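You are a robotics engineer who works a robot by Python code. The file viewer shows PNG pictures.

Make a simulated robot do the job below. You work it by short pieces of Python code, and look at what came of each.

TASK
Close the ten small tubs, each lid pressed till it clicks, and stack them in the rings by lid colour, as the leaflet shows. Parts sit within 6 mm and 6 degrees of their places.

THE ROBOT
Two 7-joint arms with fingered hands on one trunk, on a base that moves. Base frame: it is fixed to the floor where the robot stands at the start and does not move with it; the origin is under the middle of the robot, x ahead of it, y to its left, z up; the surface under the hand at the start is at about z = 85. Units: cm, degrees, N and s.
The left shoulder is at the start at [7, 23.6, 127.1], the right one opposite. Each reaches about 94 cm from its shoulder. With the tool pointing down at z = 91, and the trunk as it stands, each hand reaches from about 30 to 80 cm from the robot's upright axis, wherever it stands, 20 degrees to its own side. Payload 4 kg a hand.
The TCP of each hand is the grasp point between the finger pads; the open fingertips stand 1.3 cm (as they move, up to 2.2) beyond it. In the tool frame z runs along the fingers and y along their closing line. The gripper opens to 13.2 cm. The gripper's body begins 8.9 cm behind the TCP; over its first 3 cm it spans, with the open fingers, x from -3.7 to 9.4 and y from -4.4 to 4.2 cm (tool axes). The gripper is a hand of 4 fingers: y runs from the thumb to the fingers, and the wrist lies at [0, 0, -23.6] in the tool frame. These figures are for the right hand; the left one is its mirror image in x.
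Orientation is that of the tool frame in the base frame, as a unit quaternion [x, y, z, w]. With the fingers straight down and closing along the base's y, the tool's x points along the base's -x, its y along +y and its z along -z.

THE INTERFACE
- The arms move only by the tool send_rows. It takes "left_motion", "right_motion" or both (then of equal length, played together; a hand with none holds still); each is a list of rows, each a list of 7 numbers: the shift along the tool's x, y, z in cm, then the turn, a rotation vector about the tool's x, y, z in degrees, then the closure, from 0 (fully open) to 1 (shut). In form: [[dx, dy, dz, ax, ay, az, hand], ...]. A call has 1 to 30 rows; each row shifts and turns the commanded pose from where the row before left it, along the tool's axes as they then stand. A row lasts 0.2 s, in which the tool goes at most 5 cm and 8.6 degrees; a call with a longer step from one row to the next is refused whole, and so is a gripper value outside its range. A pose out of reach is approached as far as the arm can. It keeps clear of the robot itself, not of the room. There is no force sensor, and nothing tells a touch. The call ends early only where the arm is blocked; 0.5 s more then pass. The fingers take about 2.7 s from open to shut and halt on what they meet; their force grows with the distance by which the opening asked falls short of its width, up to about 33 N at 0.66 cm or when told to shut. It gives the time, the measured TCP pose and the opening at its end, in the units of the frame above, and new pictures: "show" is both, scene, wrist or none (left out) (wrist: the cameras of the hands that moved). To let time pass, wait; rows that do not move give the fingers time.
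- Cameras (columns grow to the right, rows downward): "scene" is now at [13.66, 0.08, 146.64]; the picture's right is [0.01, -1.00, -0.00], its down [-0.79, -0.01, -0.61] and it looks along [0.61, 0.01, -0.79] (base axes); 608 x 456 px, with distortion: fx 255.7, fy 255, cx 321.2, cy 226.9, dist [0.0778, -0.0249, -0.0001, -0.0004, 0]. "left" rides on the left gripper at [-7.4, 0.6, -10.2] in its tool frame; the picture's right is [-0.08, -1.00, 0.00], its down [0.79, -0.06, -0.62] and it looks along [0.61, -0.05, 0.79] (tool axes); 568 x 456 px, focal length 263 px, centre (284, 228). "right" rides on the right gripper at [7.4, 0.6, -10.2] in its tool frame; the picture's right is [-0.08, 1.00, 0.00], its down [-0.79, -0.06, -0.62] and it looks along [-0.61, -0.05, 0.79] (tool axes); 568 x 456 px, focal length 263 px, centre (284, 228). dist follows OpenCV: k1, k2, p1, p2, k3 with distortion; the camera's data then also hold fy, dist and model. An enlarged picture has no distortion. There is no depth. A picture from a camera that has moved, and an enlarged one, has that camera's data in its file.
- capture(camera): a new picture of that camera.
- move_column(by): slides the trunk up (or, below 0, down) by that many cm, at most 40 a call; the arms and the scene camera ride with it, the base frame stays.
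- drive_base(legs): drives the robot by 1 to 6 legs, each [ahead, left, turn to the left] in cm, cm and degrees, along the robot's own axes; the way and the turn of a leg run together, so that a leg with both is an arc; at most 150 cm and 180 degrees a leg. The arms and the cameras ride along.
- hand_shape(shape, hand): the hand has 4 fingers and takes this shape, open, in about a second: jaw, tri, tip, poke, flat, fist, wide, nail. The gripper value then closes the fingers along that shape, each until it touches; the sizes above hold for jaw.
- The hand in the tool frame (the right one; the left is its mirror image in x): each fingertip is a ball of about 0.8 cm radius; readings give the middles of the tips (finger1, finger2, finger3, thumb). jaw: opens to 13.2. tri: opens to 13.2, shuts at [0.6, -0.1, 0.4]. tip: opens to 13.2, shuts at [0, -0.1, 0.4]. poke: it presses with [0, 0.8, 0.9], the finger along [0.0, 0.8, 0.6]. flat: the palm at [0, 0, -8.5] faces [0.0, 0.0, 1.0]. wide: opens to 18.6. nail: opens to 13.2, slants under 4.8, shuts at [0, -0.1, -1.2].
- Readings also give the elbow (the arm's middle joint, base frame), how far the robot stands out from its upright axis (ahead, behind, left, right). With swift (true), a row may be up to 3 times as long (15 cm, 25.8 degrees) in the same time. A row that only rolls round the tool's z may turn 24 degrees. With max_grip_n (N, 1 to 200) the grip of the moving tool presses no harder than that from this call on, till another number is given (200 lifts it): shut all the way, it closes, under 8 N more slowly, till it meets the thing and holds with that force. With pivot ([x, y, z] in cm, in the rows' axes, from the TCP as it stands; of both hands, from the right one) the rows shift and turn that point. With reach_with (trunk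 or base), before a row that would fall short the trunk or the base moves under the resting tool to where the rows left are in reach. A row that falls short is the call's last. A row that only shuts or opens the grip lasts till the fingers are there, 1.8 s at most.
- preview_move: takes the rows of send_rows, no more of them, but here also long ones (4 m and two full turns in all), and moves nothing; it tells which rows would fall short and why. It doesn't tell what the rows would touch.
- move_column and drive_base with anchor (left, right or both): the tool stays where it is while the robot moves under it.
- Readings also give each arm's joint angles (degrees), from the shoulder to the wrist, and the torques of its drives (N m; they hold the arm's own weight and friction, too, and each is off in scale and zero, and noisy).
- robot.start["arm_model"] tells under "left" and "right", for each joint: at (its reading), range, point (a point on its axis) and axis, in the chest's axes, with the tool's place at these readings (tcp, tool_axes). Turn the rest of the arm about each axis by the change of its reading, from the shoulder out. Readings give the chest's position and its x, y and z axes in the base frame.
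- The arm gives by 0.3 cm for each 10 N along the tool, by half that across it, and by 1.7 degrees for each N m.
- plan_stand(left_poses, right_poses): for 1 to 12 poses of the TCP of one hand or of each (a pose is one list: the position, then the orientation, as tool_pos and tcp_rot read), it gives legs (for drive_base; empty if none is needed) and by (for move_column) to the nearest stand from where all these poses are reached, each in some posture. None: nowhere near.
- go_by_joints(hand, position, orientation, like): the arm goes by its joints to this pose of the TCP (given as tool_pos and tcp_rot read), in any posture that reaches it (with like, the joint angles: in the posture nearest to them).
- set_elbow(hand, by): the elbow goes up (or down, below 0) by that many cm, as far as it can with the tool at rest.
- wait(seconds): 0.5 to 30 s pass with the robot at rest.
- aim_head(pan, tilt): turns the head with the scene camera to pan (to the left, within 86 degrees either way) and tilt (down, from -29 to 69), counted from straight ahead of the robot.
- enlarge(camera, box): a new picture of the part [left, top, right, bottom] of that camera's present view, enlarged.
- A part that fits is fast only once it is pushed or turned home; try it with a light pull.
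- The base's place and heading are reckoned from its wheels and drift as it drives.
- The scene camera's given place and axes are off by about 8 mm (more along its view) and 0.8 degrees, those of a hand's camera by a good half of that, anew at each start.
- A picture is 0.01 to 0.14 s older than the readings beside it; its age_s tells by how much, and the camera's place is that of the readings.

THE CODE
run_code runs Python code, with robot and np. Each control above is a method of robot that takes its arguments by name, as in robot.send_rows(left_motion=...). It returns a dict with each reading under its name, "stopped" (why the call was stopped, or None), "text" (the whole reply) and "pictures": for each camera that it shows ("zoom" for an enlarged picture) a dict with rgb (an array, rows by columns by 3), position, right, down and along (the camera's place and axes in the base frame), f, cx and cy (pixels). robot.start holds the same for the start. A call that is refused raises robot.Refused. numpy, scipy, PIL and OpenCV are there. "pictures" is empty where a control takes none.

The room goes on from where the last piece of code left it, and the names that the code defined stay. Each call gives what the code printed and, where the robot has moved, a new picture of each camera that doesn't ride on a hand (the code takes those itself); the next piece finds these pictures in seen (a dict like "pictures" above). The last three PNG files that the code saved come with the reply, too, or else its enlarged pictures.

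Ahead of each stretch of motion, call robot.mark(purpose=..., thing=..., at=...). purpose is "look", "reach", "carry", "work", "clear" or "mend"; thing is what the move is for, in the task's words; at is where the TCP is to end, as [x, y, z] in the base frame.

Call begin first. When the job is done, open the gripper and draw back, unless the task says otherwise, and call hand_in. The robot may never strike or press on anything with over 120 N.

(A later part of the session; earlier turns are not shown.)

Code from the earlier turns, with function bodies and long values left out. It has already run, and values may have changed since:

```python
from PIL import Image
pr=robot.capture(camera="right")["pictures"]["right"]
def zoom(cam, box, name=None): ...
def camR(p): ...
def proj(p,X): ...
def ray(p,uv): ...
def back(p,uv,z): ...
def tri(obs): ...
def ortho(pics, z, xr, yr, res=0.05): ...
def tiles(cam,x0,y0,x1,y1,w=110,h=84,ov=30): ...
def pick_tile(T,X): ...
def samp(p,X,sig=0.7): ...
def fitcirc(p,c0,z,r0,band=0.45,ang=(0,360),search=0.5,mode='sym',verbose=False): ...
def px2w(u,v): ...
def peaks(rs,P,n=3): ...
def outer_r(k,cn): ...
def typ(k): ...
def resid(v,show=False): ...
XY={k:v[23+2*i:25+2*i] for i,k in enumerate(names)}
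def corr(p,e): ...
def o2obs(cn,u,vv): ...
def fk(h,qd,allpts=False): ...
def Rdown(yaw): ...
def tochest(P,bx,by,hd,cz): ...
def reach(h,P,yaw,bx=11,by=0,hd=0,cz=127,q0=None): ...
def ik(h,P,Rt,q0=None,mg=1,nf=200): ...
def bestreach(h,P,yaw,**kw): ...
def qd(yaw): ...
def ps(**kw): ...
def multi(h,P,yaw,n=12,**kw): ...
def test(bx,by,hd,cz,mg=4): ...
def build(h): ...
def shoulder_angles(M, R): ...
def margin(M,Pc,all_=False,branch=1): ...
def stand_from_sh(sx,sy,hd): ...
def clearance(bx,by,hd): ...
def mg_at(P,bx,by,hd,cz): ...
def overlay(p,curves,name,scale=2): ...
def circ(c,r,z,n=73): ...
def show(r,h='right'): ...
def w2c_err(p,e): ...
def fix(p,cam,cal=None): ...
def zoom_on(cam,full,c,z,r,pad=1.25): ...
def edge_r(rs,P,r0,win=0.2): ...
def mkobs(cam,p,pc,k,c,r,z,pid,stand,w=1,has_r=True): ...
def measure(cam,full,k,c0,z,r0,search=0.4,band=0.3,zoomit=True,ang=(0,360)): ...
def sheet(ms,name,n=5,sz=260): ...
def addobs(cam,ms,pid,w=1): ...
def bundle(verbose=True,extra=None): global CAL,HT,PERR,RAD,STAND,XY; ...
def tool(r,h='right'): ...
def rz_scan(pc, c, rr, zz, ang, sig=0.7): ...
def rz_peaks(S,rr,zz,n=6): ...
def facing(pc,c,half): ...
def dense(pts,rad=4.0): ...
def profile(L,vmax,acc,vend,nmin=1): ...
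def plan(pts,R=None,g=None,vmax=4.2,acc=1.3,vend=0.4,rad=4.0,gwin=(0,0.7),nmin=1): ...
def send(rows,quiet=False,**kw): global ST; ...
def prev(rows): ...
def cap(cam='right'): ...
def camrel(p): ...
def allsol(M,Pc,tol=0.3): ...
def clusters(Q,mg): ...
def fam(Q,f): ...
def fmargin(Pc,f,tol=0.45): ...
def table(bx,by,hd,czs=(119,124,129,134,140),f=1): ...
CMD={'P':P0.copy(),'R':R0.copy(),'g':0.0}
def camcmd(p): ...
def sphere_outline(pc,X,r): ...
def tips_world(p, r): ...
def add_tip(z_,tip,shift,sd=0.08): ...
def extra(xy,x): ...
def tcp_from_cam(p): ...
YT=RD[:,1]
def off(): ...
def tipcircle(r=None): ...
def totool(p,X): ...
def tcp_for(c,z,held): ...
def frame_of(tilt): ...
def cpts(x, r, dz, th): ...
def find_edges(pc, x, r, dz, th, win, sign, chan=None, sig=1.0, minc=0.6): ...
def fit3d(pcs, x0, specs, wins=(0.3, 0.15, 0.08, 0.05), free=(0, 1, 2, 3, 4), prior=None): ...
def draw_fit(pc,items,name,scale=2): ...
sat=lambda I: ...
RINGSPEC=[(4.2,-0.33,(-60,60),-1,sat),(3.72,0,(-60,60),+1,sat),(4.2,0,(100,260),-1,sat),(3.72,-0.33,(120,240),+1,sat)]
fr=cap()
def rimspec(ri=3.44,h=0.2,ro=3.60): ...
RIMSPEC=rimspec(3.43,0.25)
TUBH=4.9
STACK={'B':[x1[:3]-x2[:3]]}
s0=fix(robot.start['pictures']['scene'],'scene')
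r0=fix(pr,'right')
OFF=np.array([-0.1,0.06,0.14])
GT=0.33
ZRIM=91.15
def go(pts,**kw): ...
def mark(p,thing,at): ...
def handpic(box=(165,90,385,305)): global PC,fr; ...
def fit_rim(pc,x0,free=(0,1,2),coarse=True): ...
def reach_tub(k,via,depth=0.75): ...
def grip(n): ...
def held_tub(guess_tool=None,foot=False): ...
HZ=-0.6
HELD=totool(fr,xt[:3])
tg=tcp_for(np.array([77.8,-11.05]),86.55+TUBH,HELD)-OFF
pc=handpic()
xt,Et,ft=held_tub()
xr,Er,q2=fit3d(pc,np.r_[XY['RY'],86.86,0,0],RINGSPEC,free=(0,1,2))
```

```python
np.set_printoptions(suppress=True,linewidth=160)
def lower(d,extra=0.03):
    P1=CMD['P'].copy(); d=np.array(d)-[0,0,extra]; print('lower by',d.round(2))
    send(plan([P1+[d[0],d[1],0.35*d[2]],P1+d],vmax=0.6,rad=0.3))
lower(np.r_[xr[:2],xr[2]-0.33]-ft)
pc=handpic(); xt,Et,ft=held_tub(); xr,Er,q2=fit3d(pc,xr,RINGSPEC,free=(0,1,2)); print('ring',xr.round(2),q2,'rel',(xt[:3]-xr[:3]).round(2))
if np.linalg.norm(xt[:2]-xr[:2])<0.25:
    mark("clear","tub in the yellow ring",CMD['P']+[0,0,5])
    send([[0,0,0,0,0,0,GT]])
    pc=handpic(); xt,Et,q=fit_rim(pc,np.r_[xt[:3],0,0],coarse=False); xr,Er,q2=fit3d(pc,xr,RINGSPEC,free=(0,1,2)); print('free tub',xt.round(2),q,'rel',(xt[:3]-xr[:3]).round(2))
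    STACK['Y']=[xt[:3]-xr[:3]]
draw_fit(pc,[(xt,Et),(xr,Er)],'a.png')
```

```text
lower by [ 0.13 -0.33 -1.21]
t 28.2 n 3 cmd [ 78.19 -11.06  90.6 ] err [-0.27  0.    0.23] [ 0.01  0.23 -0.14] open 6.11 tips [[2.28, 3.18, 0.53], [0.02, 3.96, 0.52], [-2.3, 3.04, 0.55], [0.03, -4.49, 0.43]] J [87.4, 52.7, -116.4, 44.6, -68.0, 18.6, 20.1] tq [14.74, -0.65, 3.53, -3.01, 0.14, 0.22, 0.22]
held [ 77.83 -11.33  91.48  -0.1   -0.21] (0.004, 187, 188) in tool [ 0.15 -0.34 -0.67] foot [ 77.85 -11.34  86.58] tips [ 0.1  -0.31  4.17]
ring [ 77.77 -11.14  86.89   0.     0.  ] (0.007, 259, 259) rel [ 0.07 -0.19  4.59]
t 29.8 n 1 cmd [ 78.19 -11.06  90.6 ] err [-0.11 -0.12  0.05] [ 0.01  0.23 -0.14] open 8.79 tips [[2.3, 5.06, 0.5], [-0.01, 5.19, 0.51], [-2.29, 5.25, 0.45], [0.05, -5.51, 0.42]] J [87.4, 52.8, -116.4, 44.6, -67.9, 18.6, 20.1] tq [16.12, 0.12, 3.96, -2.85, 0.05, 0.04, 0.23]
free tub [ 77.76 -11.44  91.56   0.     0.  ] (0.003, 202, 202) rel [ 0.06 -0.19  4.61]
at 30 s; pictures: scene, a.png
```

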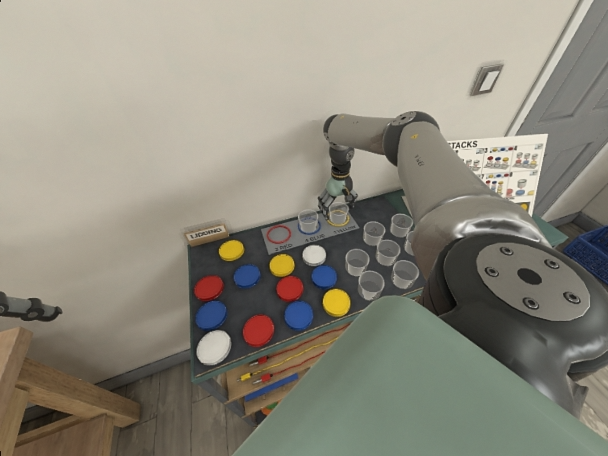

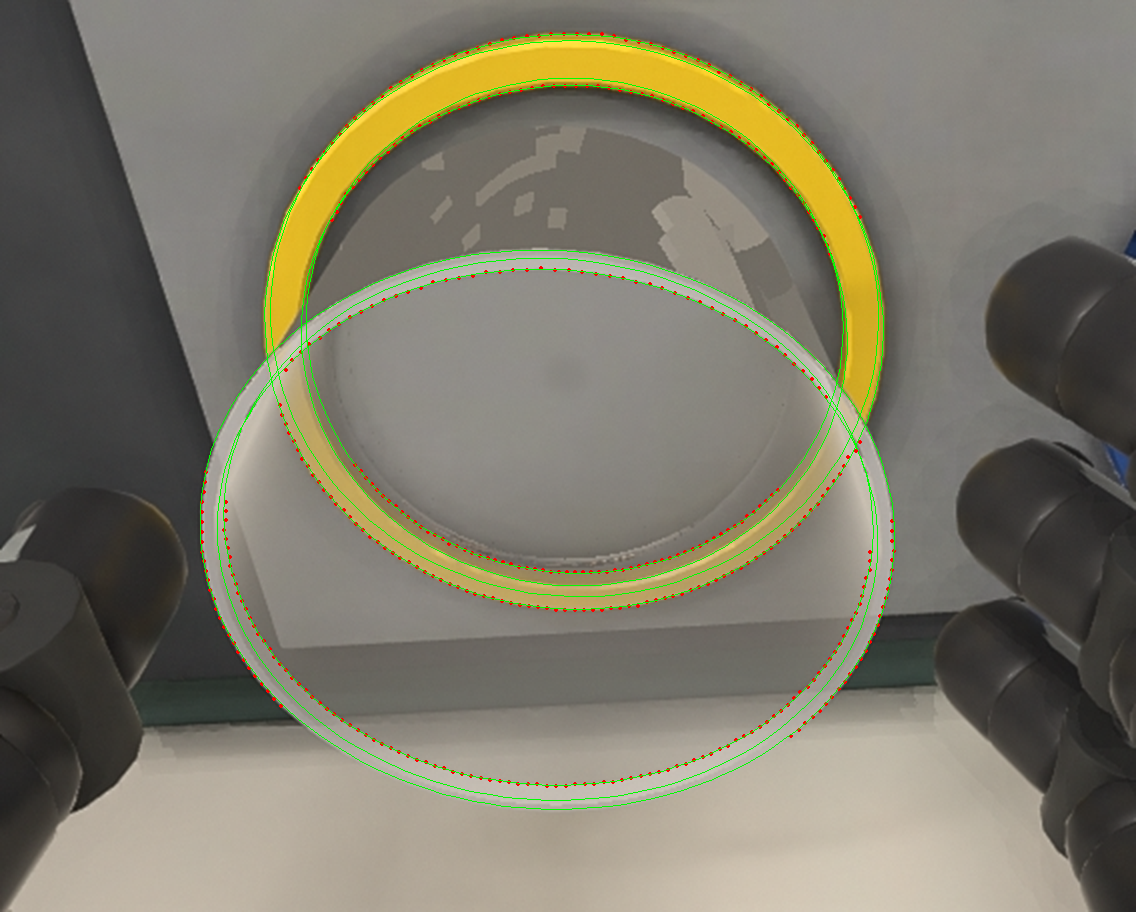

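```python
def reach_tub(k,via,depth=0.85):
    tg=np.r_[XY[k],ZRIM-depth]+0.15*YT-OFF; mark("reach","tub",tg)
    go(list(via)+[tg+[0,0,5.5],tg],g=GT,rad=3.5,gwin=(0.2,0.6),vend=0.25)
    pc=handpic(); x,E,q=fit_rim(pc,np.r_[XY[k],ZRIM,0,0]); draw_fit(pc,[(x,E)],'a.png')
    it=totool(fr,x[:3]); print('tub',x.round(2),q,'in tool',it.round(2),'off',off().round(2)); return it
it=reach_tub('T21',[CMD['P']+[0,0,6]])
assert abs(it[0])<0.4 and abs(it[1]+0.2)<0.45
grip(6); HZ=it[2]
pc=handpic(); xt,Et,ft=held_tub(); HELD=totool(fr,xt[:3])
tg=tcp_for(np.array([79.0,11.75]),86.55+TUBH,HELD)-OFF; mark("carry","tub to the red ring",tg)
# over the front of the plate, above the rims of the standing tubs
up=CMD['P']+[0,0,7.0]
go([up,np.r_[tg[:2],up[2]],tg+[0,0,1.1]],rad=[2.0,3.0],vmax=4,vend=0.25)
pc=handpic(); xt,Et,ft=held_tub(); print('off',off().round(2))
xr,Er,q2=fit3d(pc,np.r_[XY['RR'],86.86,0,0],RINGSPEC,free=(0,1,2)); print('ring',xr.round(2),q2,'cmd-based',(xr[:3]-off()).round(2))
draw_fit(pc,[(xt,Et),(xr,Er)],'a.png')
```

```text
t 32.9 n 10 cmd [ 64.04 -17.84  90.16] err [-0.29 -0.32  0.04] [ 0.01  0.23 -0.14] open 8.82 tips [[2.3, 5.06, 0.5], [-0.01, 5.19, 0.51], [-2.29, 5.25, 0.45], [-0.02, -5.44, 0.37]] J [98.1, 83.1, -121.3, 83.6, -67.0, 3.4, 25.1] tq [8.27, -3.96, 5.84, -1.36, 0.13, 0.17, 0.2]
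tub [ 63.9  -17.99  91.     0.     0.  ] (0.003, 202, 202) in tool [-0.08  0.06 -0.81] off [-0.23 -0.2   0.03]
t 34.6 n 1 cmd [ 64.04 -17.84  90.16] err [-0.33 -0.28  0.09] [-0.11  0.23 -0.14] open 6.35 tips [[2.25, 3.15, 0.42], [-0.08, 4.03, 0.54], [-2.3, 3.2, 0.5], [0.0, -4.68, 0.4]] J [98.2, 83.2, -121.2, 83.7, -67.1, 3.3, 25.1] tq [8.44, -3.52, 6.0, -0.95, 0.08, 0.0, 0.24]
tipcircle (array([-0.07, -0.38,  4.29]), array([-0.07,  0.12, -0.07,  0.01]))
held [ 63.8  -18.35  91.04  -0.11  -0.04] (0.003, 200, 201) in tool [-0.04 -0.34 -0.8 ] foot [ 63.81 -18.36  86.14] tips [-0.07 -0.38  4.29]
t 38.0 n 15 cmd [79.08 12.03 91.61] err [-0.08 -0.03 -0.01] [-0.11  0.23  0.09] open 6.06 tips [[2.3, 2.99, 0.46], [0.02, 3.75, 0.5], [-2.32, 3.07, 0.64], [0.06, -4.55, 0.42]] J [89.6, 34.0, -116.3, 51.2, -68.5, 15.9, 44.6] tq [19.8, -0.19, 4.84, -2.15, 0.18, -0.06, 0.28]
held [79.15 11.68 92.39 -0.83  2.57] (0.004, 189, 190) in tool [-0.1  -0.41 -0.78] foot [78.93 11.61 87.5 ] tips [-0.07 -0.41  4.15]
off [-0.01  0.06 -0.  ]
ring [79.07 11.84 86.92  0.    0.  ] (0.007, 259, 259) cmd-based [79.08 11.78 86.93]
at 38 s; pictures: scene, a.png
```

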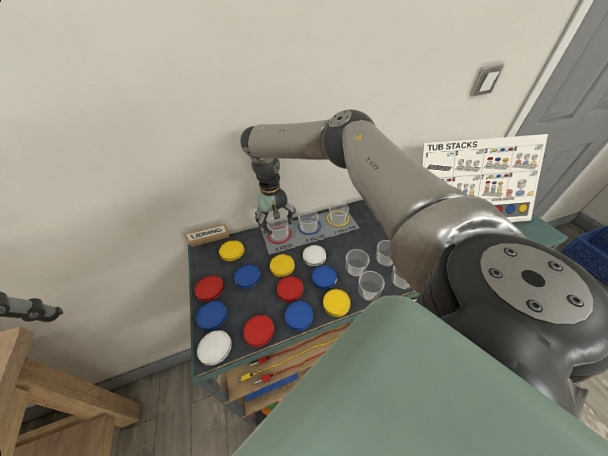

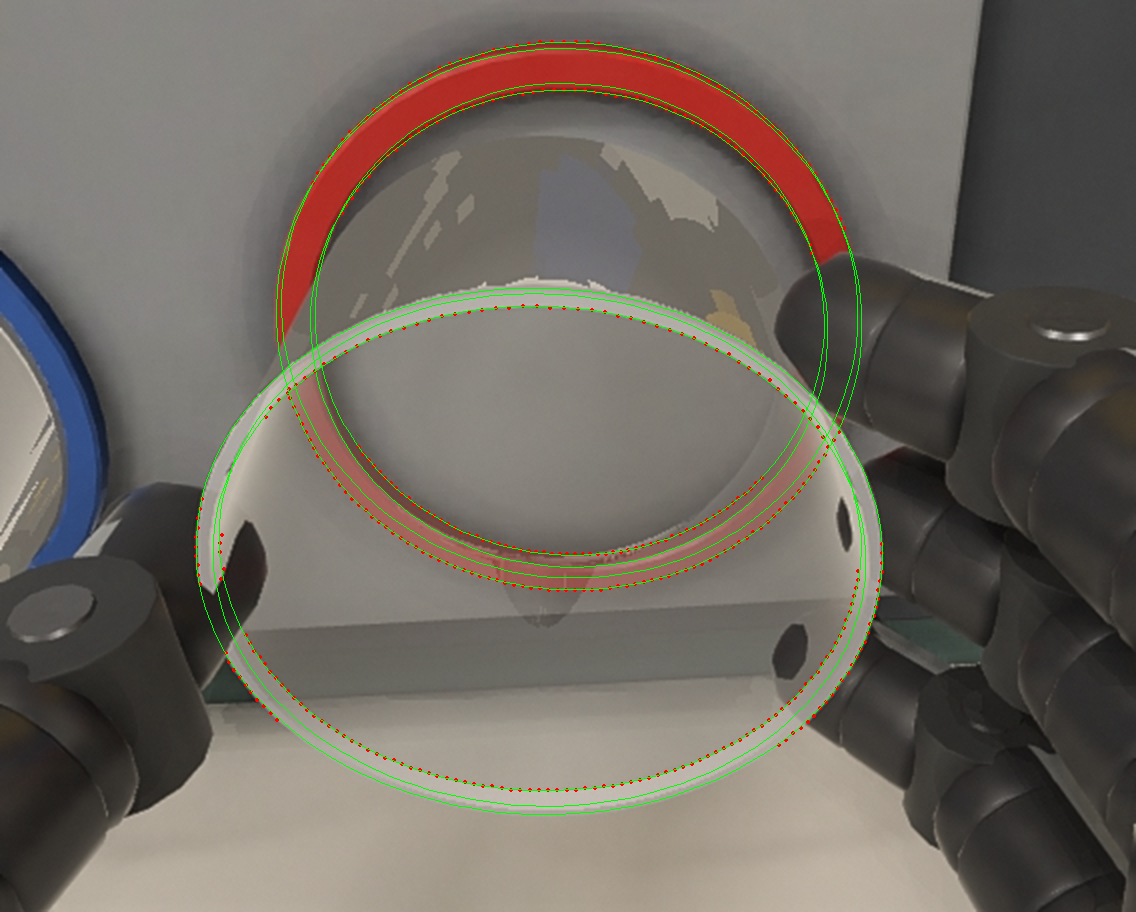

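```python
d=np.r_[xr[:2],xr[2]-0.33]-ft; d[:2]*=0.8
lower(d)
pc=handpic(); xt,Et,ft=held_tub(); xr,Er,q2=fit3d(pc,xr,RINGSPEC,free=(0,1,2)); print('ring',xr.round(2),q2,'rel',(ft-xr[:3]).round(2),'cmd-based',(xr[:3]-off()).round(2))
if np.linalg.norm(ft[:2]-xr[:2])<0.25:
    mark("clear","tub in the red ring",CMD['P']+[0,0,5])
    send([[0,0,0,0,0,0,GT]])
    pc=handpic(); xt,Et,q=fit_rim(pc,np.r_[ft[:2],xt[2],0,0],coarse=False); xr,Er,q2=fit3d(pc,xr,RINGSPEC,free=(0,1,2)); print('free tub',xt.round(2),q,'rel',(xt[:3]-xr[:3]).round(2),'cmd-based ring',(xr[:3]-off()).round(2))
    STACK['R']=[xt[:3]-xr[:3]]
draw_fit(pc,[(xt,Et),(xr,Er)],'a.png')
full=cap(); Image.fromarray(full['rgb']).save('r.png')
```

```text
lower by [ 0.12  0.19 -0.93]
t 39.3 n 2 cmd [79.2  12.22 90.68] err [-0.17 -0.11  0.07] [ 0.   -0.   -0.02] open 6.06 tips [[2.3, 2.99, 0.46], [0.02, 3.75, 0.5], [-2.32, 3.07, 0.64], [-0.04, -4.45, 0.43]] J [88.6, 33.6, -116.2, 50.6, -67.7, 15.7, 44.6] tq [18.81, 0.29, 4.34, -2.36, -0.01, -0.21, 0.27]
held [78.99 11.78 91.5  -0.5   1.07] (0.005, 189, 189) in tool [-0.07 -0.42 -0.8 ] foot [78.89 11.74 86.6 ] tips [-0.07 -0.35  4.1 ]
ring [78.91 11.74 86.83  0.    0.  ] (0.007, 256, 258) rel [-0.01 -0.01 -0.23] cmd-based [79.17 11.76 86.8 ]
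t 41.0 n 1 cmd [79.2  12.22 90.68] err [-0.23 -0.07 -0.05] [-0.11  0.12 -0.02] open 8.96 tips [[2.18, 5.23, 0.64], [-0.01, 5.21, 0.54], [-2.3, 5.16, 0.57], [0.04, -5.61, 0.32]] J [88.6, 33.5, -116.2, 50.5, -67.7, 15.7, 44.6] tq [19.77, -0.62, 4.43, -2.53, 0.08, 0.08, 0.22]
free tub [79.   11.67 91.5   0.    0.  ] (0.003, 203, 203) rel [-0.   -0.06  4.61] cmd-based ring [79.22 11.83 86.9 ]
at 41 s; pictures: scene, a.png, r.png
```

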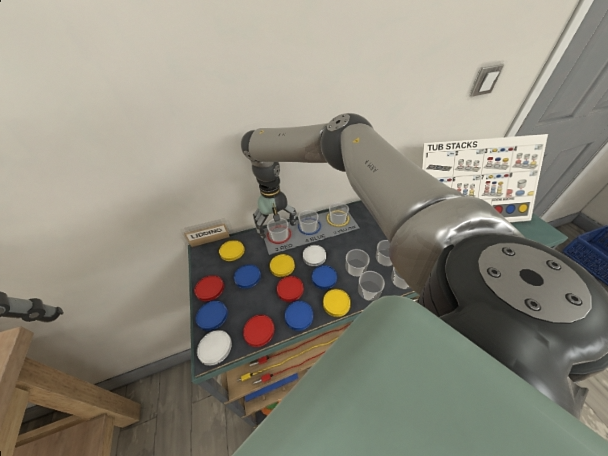

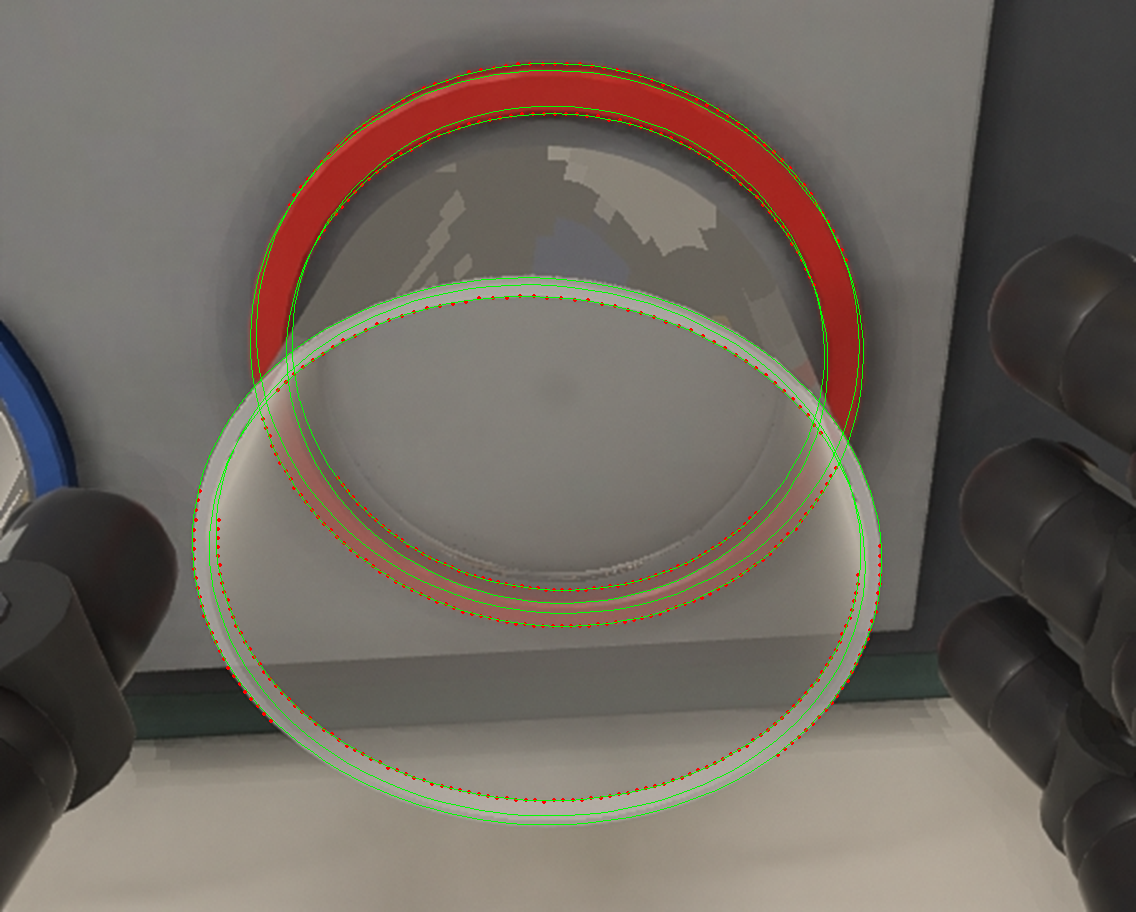

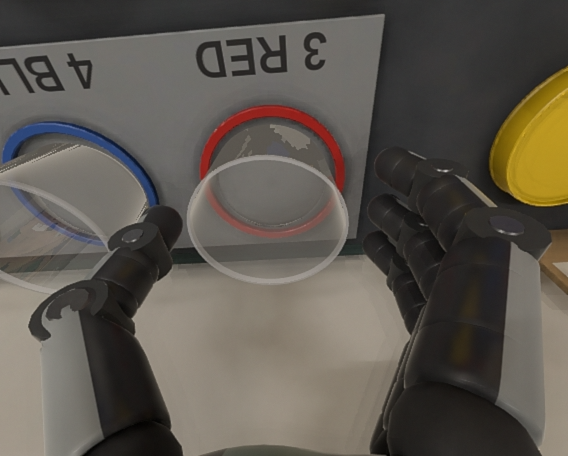

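```python
GL=0.29; ZLID=87.56; OFF=np.array([-0.12,0.03,0.1])
CMDR_R=(xr[:3]-off()).copy()
k='R1'; tg=np.r_[XY[k],ZLID+0.2]+0.15*YT-OFF; mark("reach","red lid",tg)
go([CMD['P']+[0,0,5],tg+[0,0,5],tg],g=GL,rad=3.0,gwin=(0.3,0.6),vend=0.25)
pc=handpic((160,90,390,310))
c,rs,P,s=fitcirc(pc,XY[k],ZLID,3.75,band=0.35,search=0.6); print(c,peaks(rs,P,4),off().round(2))
rr=np.arange(3.3,4.3,.02); zz=np.arange(85.8,88.2,.03); a=facing(pc,c,0)[0]
print('near',rz_peaks(rz_scan(pc,c,rr,zz,(a-62,a+62)),rr,zz,6)); print('far',rz_peaks(rz_scan(pc,c,rr,zz,(a+70,a+290)),rr,zz,6))
Image.fromarray(pc['rgb']).resize((1136,912),Image.LANCZOS).save('a.png')
```

```text
t 44.3 n 12 cmd [66.99 37.01 87.66] err [ 0.01 -0.11  0.11] [-0.11  0.   -0.02] open 9.26 tips [[2.34, 5.48, 0.6], [0.01, 5.32, 0.53], [-2.27, 5.4, 0.62], [0.04, -5.61, 0.32]] J [85.7, 12.0, -113.1, 60.1, -66.9, 7.9, 74.9] tq [19.46, -1.34, 5.14, -1.82, 0.18, 0.14, 0.19]
[66.7721191  37.06840071] [(np.float64(3.43), -2.4), (np.float64(3.63), 6.6), (np.float64(3.77), -13.9), (np.float64(3.93), -0.3)] [-0.07 -0.05  0.04]
near [(86.4, 3.83, -3.7), (87.63, 3.61, 3.17), (87.48, 3.77, -2.91), (86.85, 3.75, -2.16), (86.76, 3.31, 1.3), (88.17, 3.79, 1.2)]
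far [(87.6, 3.75, -4.1), (87.63, 3.61, 3.5), (87.39, 3.57, -2.94), (87.93, 3.31, 1.36), (87.09, 3.83, -1.14), (87.09, 4.27, -0.91)]
at 44 s; pictures: scene, a.png
```

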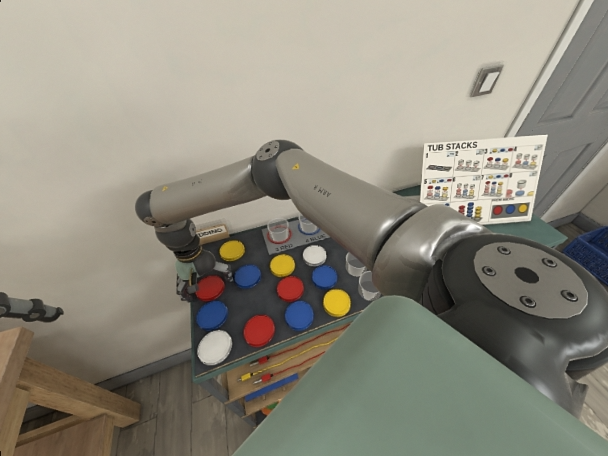

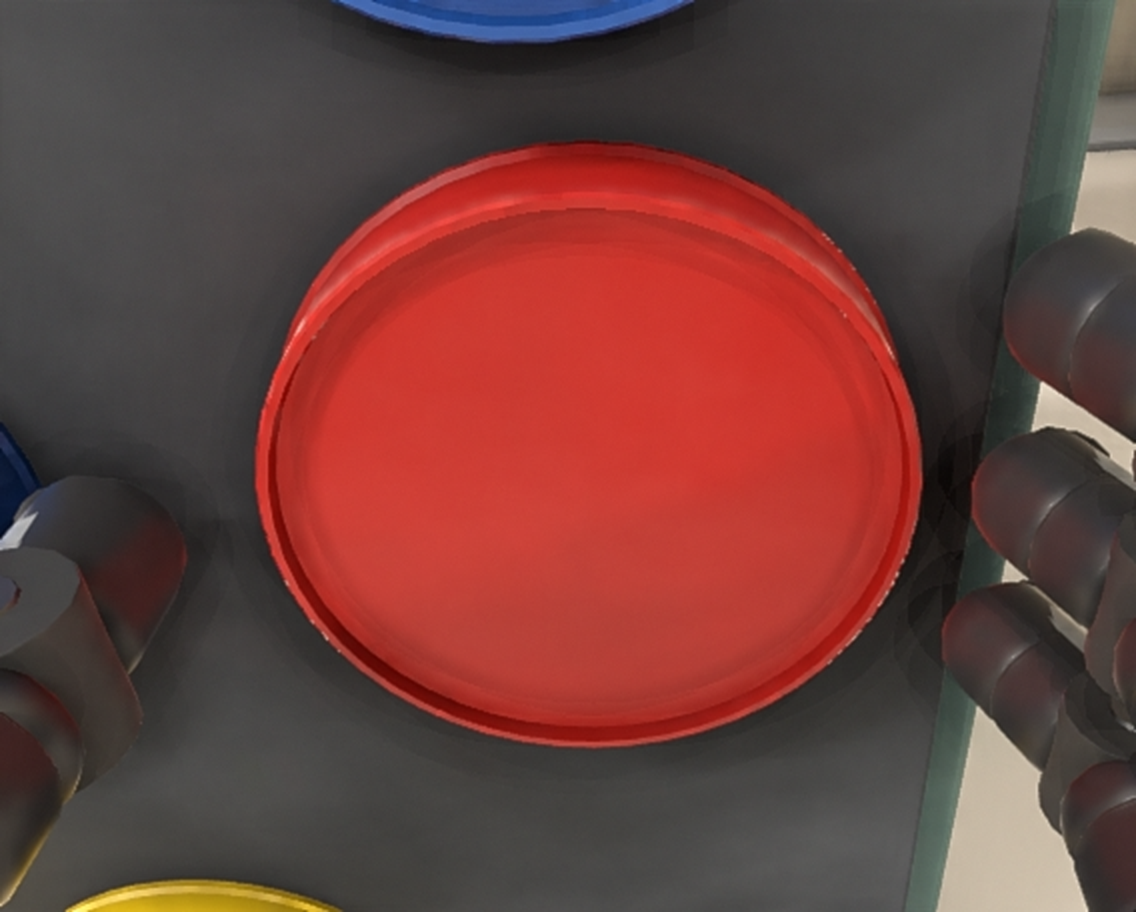

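```python
LIDH=1.2
LIDSPEC=[(3.78,0,(75,285),-1,sat),(3.63,0,(90,270),+1,None),(3.63,0,(-50,50),+1,None),(3.86,-LIDH,(-55,55),-1,sat)]
def fit_lid(pc,x0,free=(0,1,2,3,4),coarse=False,spec=None):
    x0=np.array(x0,float); spec=spec or LIDSPEC
    if coarse:
        c,rs,P,s=fitcirc(pc,x0[:2],x0[2],3.72,band=0.3,search=0.6); x0[:2]=c
    x,E,q=fit3d(pc,x0,[spec[0],spec[-1]],free=[f for f in free if f<3],wins=(0.3,0.15))
    return fit3d(pc,x,spec,free=free,wins=(0.1,0.07,0.05))
LB=(160,90,390,310)
xl,El,q=fit_lid(pc,np.r_[c,ZLID,0,0]); print('lid on mat',xl.round(2),q,totool(fr,xl[:3]).round(2))
grip(8)
def held_lid(guess=None):
    P,R=tcp_from_cam(fr); tc=tipcircle()[0]; g=np.array([tc[0],tc[1],HZ]) if guess is None else guess
    x,E,q=fit_lid(PC,np.r_[P+R@g,0,0]); print('held lid',x.round(2),q,'in tool',totool(fr,x[:3]).round(2),'tips',tc); return x,E
HZ=totool(fr,xl[:3])[2]
pc=handpic(LB); xl,El=held_lid(); draw_fit(pc,[(xl,El)],'a.png'); HELD=totool(fr,xl[:3])
```

```text
lid on mat [66.81 37.06 87.55  0.05  0.21] (0.01, 283, 292) [0.11 0.1  0.15]
t 45.8 n 1 cmd [66.99 37.01 87.66] err [-0.02 -0.11  0.11] [-0.11  0.   -0.02] open 7.29 tips [[2.29, 3.87, 0.6], [0.01, 4.33, 0.45], [-2.31, 4.1, 0.54], [-0.04, -5.1, 0.36]] J [85.7, 11.9, -113.1, 60.2, -66.9, 7.8, 74.9] tq [20.07, -1.37, 5.04, -1.86, 0.04, 0.08, 0.23]
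tipcircle (array([-0.23, -0.31,  4.8 ]), array([ 0.08, -0.15,  0.08, -0.01]))
held lid [66.73 36.65 87.56  0.11  0.17] (0.01, 279, 295) in tool [ 0.14 -0.33  0.15] tips [-0.23 -0.31  4.8 ]
at 46 s; pictures: scene, a.png
```

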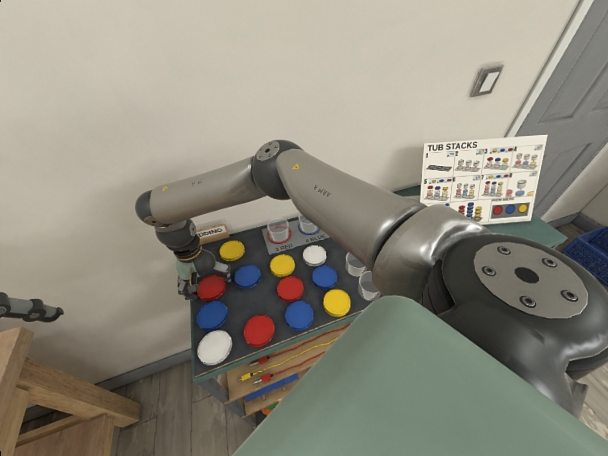

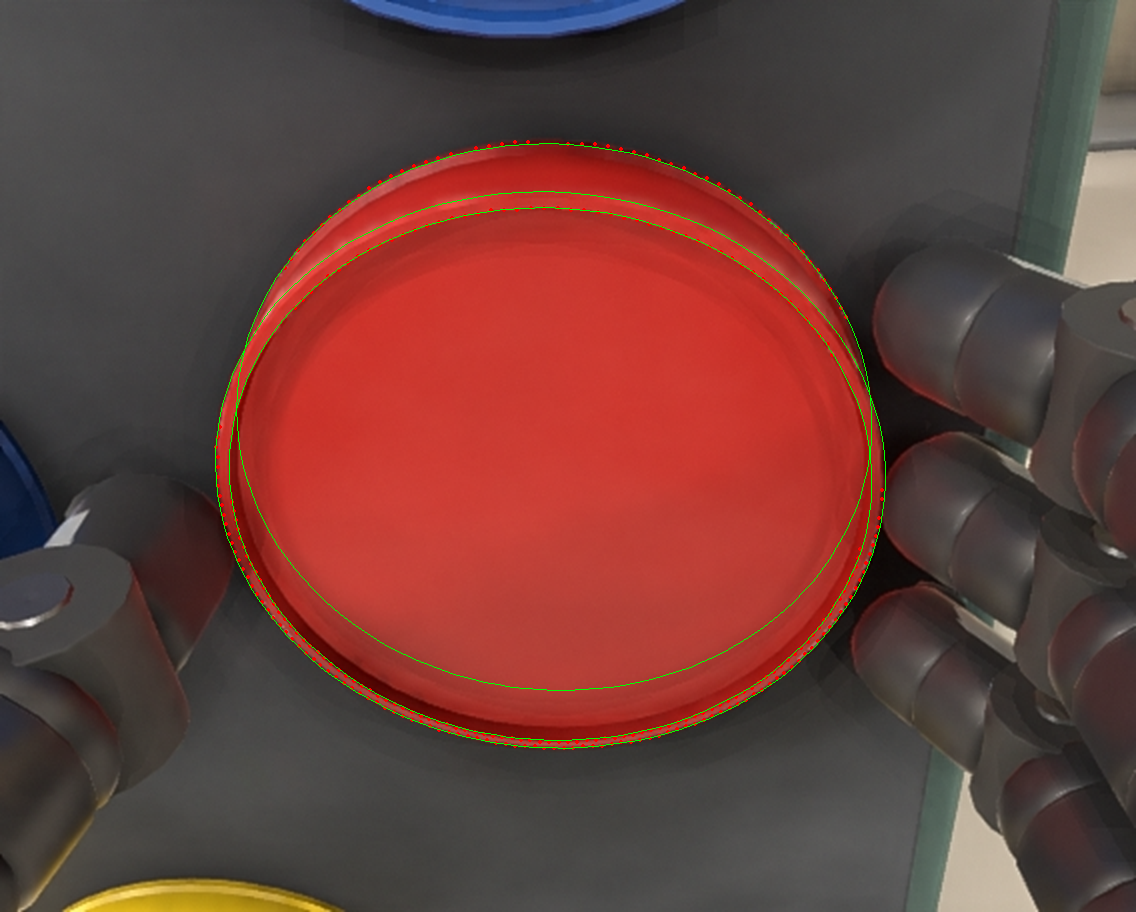

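```python
RINGC={'R':np.array([79.03,11.76,86.88]),'B':np.array([78.40,0.35,86.9]),'Y':np.array([77.78,-11.17,86.9])}
def go(pts,pre=0,post=0,**kw):
    sk={k:kw.pop(k) for k in('max_grip_n','quiet') if k in kw}
    rows=plan(pts,**kw); rows=[[0,0,0,0,0,0,CMD['g']]]*pre+rows+[[0,0,0,0,0,0,rows[-1][6]]]*post; t=prev(rows)
    if 'short' in t: print(t); raise RuntimeError('out of reach')
    return send(rows,**sk)
rim=RINGC['R']+STACK['R'][0]
tg=tcp_for(rim[:2],rim[2]+LIDH,HELD)-OFF; mark("carry","red lid to the red tub",tg)
top=tg[2]+2.6
go([np.r_[CMD['P'][:2],top],np.r_[tg[:2],top],tg+[0,0,0.8]],rad=[4,2.0],vend=0.2,pre=2)
pc=handpic(LB); xl,El=held_lid(HELD)
RNEAR=[(4.2,-0.33,(-75,75),-1,sat),(3.72,0,(-55,55),+1,sat)]
def fit_ring_near(pc,col,wins=(0.3,0.15,0.08,0.05)):
    return fit3d(pc,np.r_[RINGC[col],0,0],RNEAR,free=(0,1),wins=wins)
xr,Er,q2=fit_ring_near(pc,'R'); print('ring',xr.round(2),q2,'off',off().round(2),'lid-rim',(xl[:3]-xr[:3]-STACK['R'][0]).round(2))
draw_fit(pc,[(xl,El),(xr,Er)],'a.png')
zoom('scene',[230,185,331,261],'b.png');
```

```text
t 49.6 n 14 cmd [79.31 11.99 93.54] err [-0.24  0.2   0.22] [-0.12 -0.23 -0.02] open 6.79 tips [[2.32, 3.63, 0.42], [0.0, 4.21, 0.49], [-2.29, 3.58, 0.51], [-0.05, -4.96, 0.35]] J [93.2, 34.5, -119.4, 54.4, -68.2, 17.5, 46.9] tq [19.8, -0.7, 4.7, -2.54, 0.06, -0.05, 0.22]
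held lid [79.02 11.68 93.49 -0.07 -1.2 ] (0.009, 192, 204) in tool [ 0.11 -0.39  0.21] tips [ 0.06 -0.37  4.59]
ring [79.02 11.72 86.88  0.    0.  ] (0.008, 98, 98) off [-0.15  0.08  0.16] lid-rim [0.01 0.02 2.  ]
at 50 s; pictures: scene, a.png, b.png
```

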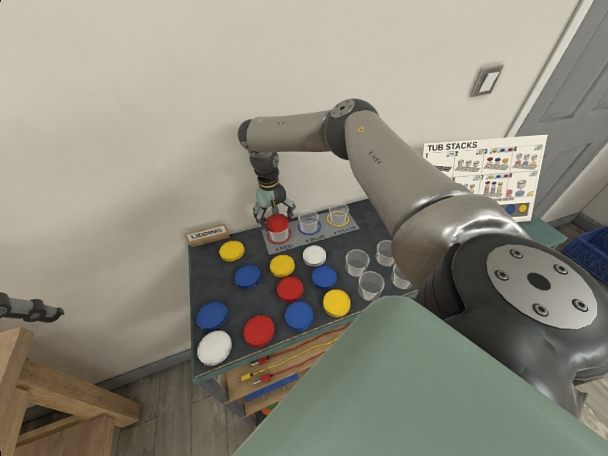

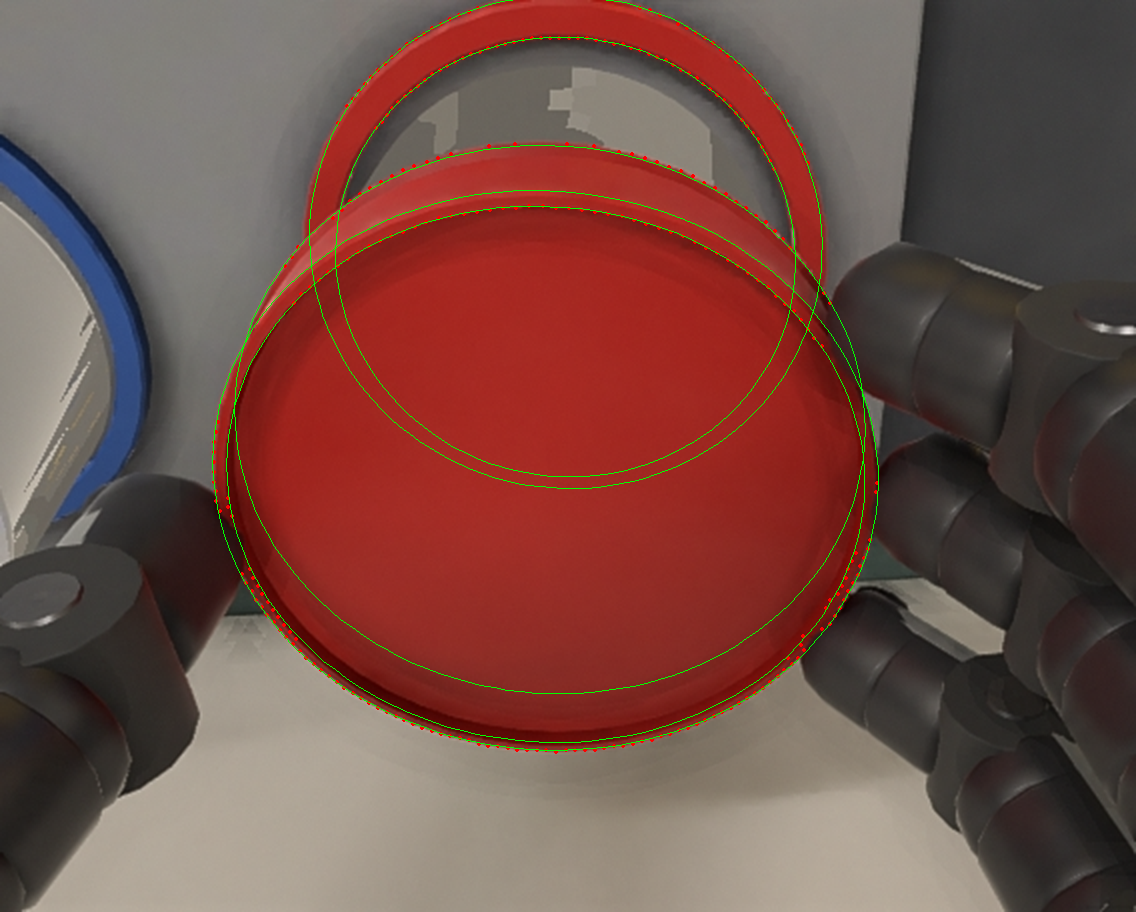

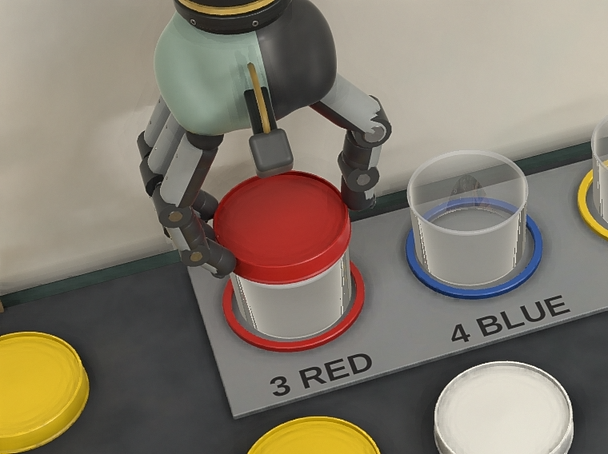

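```python
def shifted(pc,d):
    q={k:x for k,x in pc.items()}; q['position']=pc['position']+d; return q
def scene_on(col,ztop):
    full=cap('scene'); c=RINGC[col]; X=np.r_[circ(c,5.2,86.3),circ(c,5.2,ztop+1)]
    uv=proj(fix(full,'scene'),X); x0,y0=uv.min(0); x1,y1=uv.max(0); cx,cy=(x0+x1)/2,(y0+y1)/2
    ww=max(x1-x0,(y1-y0)*608/456,101); hh=ww*456/608
    pc=fix(zoom('scene',[int(cx-ww/2),int(cy-hh/2),int(cx+ww/2),int(cy+hh/2)]),'scene')
    x,E,q=fit3d(pc,np.r_[c,0,0],[(4.2,-0.33,(-75,75),-1,sat),(3.72,0,(-60,60),+1,sat)],free=(0,1),wins=(0.5,0.25,0.12,0.08))
    ps=shifted(pc,c-x[:3]); x,E,q=fit3d(ps,np.r_[c,0,0],[(4.2,-0.33,(-75,75),-1,sat),(3.72,0,(-60,60),+1,sat)],free=(0,1),wins=(0.08,))
    return ps,(x,E),(ps['position']-pc['position']).round(2),q
def lid_z_scene(col,xy,z0,name='b.png'):
    ps,ring,sh,q=scene_on(col,z0)
    spec=[(3.78,0,(100,260),-1,sat),(3.86,-LIDH,(-60,60),-1,sat)]
    x,E,q2=fit3d(ps,np.r_[xy,z0,0,0],spec,free=(2,),wins=(0.6,0.3,0.15))
    x1,E,q2=fit3d(ps,x,spec,free=(2,),wins=(0.1,))
    # height of the near skirt edge and of the far top edge on their own
    xn,_,qn=fit3d(ps,x1,spec[1:],free=(2,),wins=(0.15,0.08)); xf,_,qf=fit3d(ps,x1,spec[:1],free=(2,),wins=(0.15,0.08))
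    if name: draw_fit(ps,[ring,(x1,E)],name)
    return x1[2],xn[2],xf[2],q2,sh
z=lid_z_scene('R',rim[:2],rim[2]+2.0,None); print('scene hover: lid top above rim',np.round(np.array(z[:3])-rim[2],2),z[3:])
mark("work","red lid onto the tub",CMD['P']-[0,0,1.3])
send(plan([CMD['P']-[0,0,1.3]],vmax=0.45,vend=0.2))
def look_lid(col,guess,lvl=-1):
    rim=RINGC[col]+STACK[col][lvl]
    pc=handpic((160,60,400,310)); P,R=tcp_from_cam(fr); xl,El,q=fit_lid(pc,np.r_[P+R@guess,0,0])
    xr,Er,q2=fit_ring_near(pc,col); rel=xl[:3]-xr[:3]-STACK[col][lvl]; it=totool(fr,xl[:3])
    print('hand: lid-rim',rel.round(2),'tilt',xl[3:].round(1),'in tool',it.round(2),q,q2,'off',off().round(2))
    draw_fit(pc,[(xl,El),(xr,Er)],'a.png')
    z=lid_z_scene(col,rim[:2]+rel[:2],rim[2]+rel[2]); print('scene: lid top above rim (all, near, far)',np.round(np.array(z[:3])-rim[2],2),z[3:])
    return rel,it,xl,z[0]-rim[2]
rel,HELD,xl,hz=look_lid('R',HELD)
```

```text
scene hover: lid top above rim [1.7  1.7  1.69] ((0.019, 57, 80), array([0.02, 0.05, 0.  ]))
t 50.6 n 3 cmd [79.31 11.99 92.24] err [-0.23  0.2   0.21] [-0.12 -0.23 -0.02] open 6.79 tips [[2.32, 3.63, 0.42], [0.0, 4.21, 0.49], [-2.29, 3.58, 0.51], [-0.05, -4.96, 0.35]] J [91.7, 33.9, -119.4, 53.0, -67.2, 17.5, 46.6] tq [19.46, -1.21, 4.58, -2.64, 0.16, -0.05, 0.27]
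hand: lid-rim [-0.02  0.    0.88] tilt [-0.  -1.2] in tool [ 0.12 -0.39  0.2 ] (0.01, 189, 201) (0.01, 105, 105) off [-0.16  0.22  0.34]
scene: lid top above rim (all, near, far) [0.52 0.52 0.47] ((0.014, 65, 79), array([0.03, 0.05, 0.  ]))
at 51 s; pictures: scene, a.png, b.png
```

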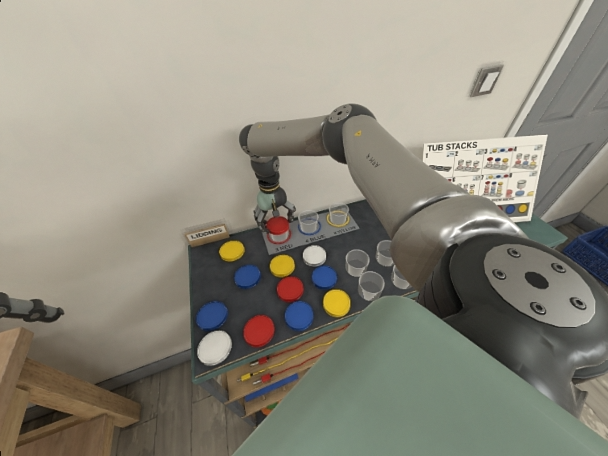

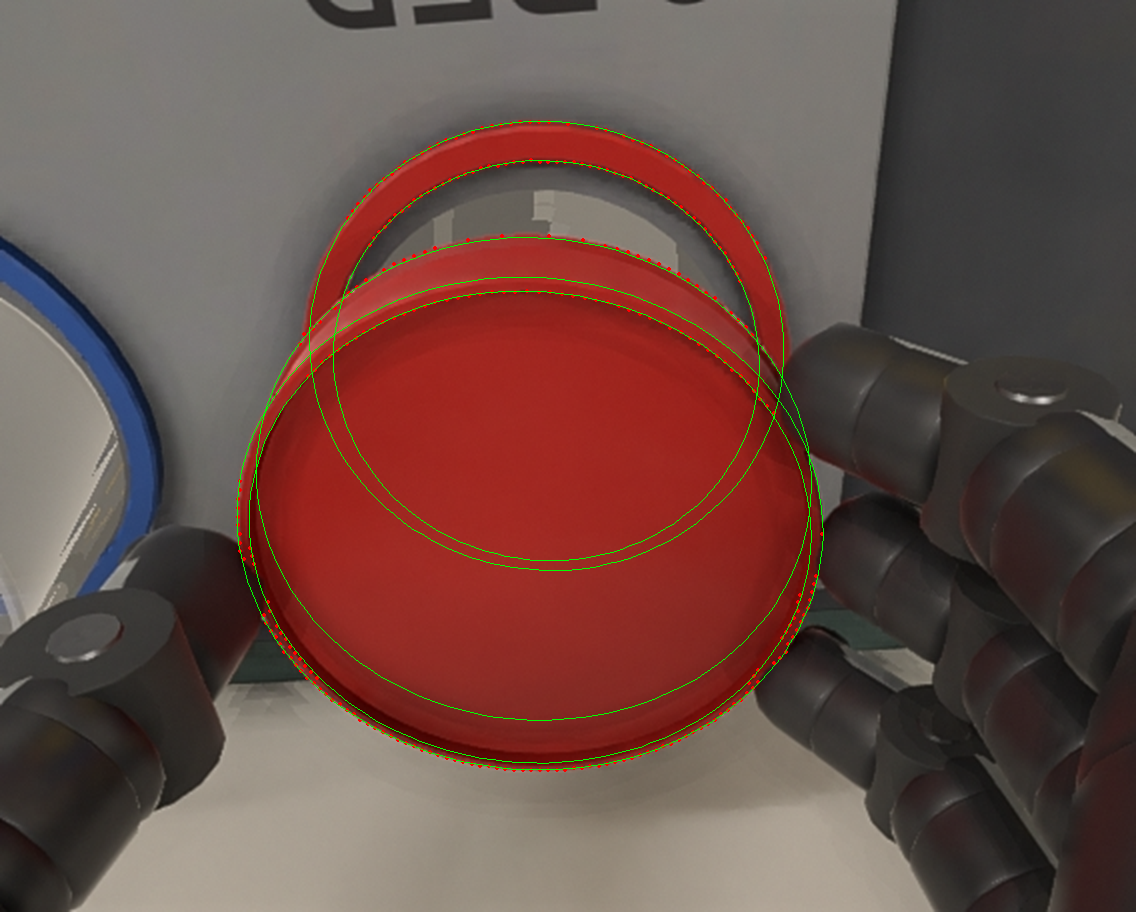

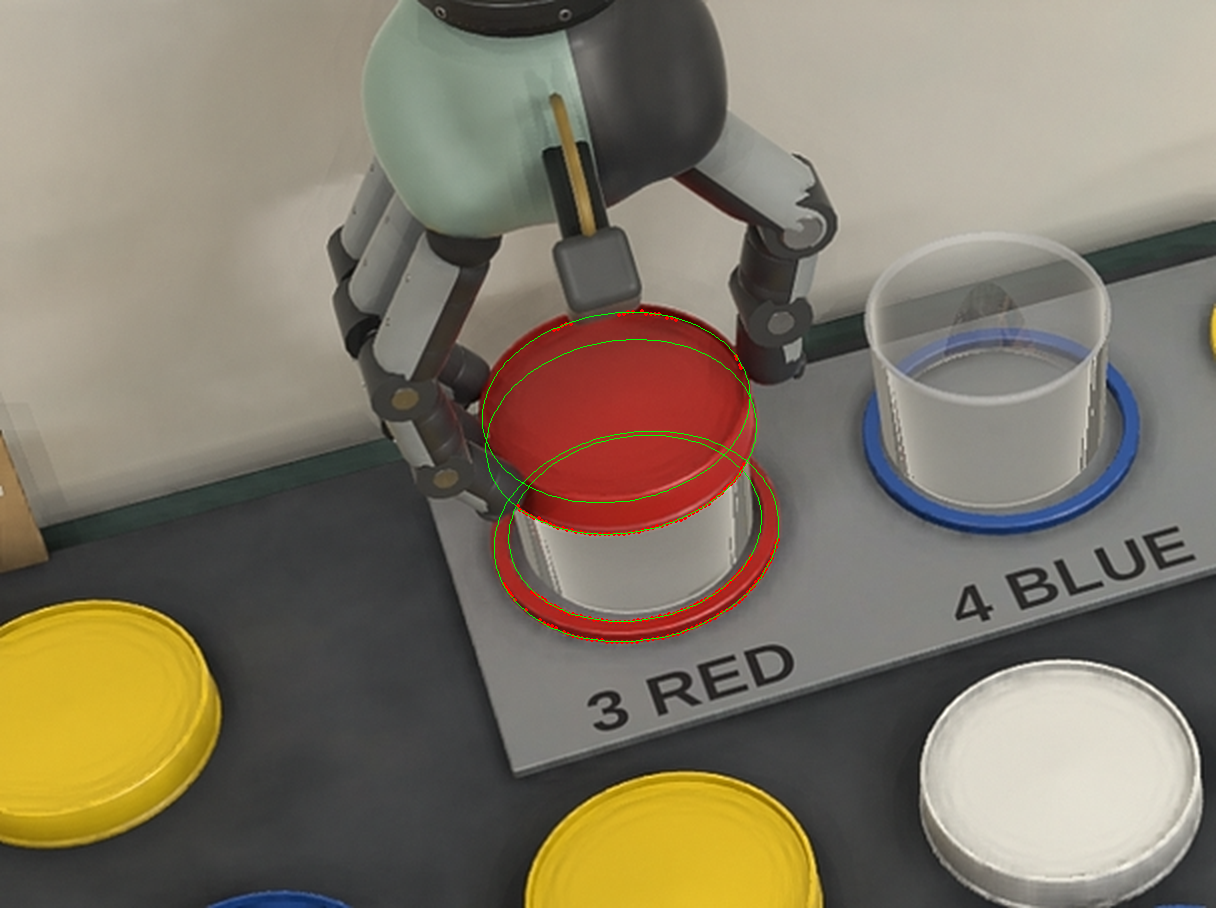

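```python
mark("work","press the red lid till it clicks",CMD['P']-[0,0,0.7])
z0=[[0,0,0,0,0,0,1.0]]
send(z0*2+plan([CMD['P']-[0,0,0.7]],vmax=0.3,vend=0.15),max_grip_n=20)
rel,HELD,xl,hz=look_lid('R',HELD)
```

```text
t 51.8 n 5 cmd [79.31 11.99 91.54] err [-0.18  0.11  0.47] [-0.12 -0.23 -0.02] open 6.71 tips [[2.19, 3.49, 0.52], [0.0, 4.21, 0.49], [-2.29, 3.58, 0.51], [0.04, -4.75, 0.38]] J [91.1, 33.6, -119.4, 52.1, -66.8, 17.6, 46.3] tq [14.68, -1.58, 3.27, -1.86, 0.28, 0.35, 0.22]
hand: lid-rim [0.01 0.05 0.41] tilt [-0.2  0.1] in tool [ 0.13 -0.37  0.13] (0.011, 188, 192) (0.011, 120, 120) off [-0.07  0.15  0.5 ]
scene: lid top above rim (all, near, far) [0.27 0.27 0.39] ((0.013, 58, 68), array([0.02, 0.06, 0.  ]))
at 52 s; pictures: scene, a.png, b.png
```

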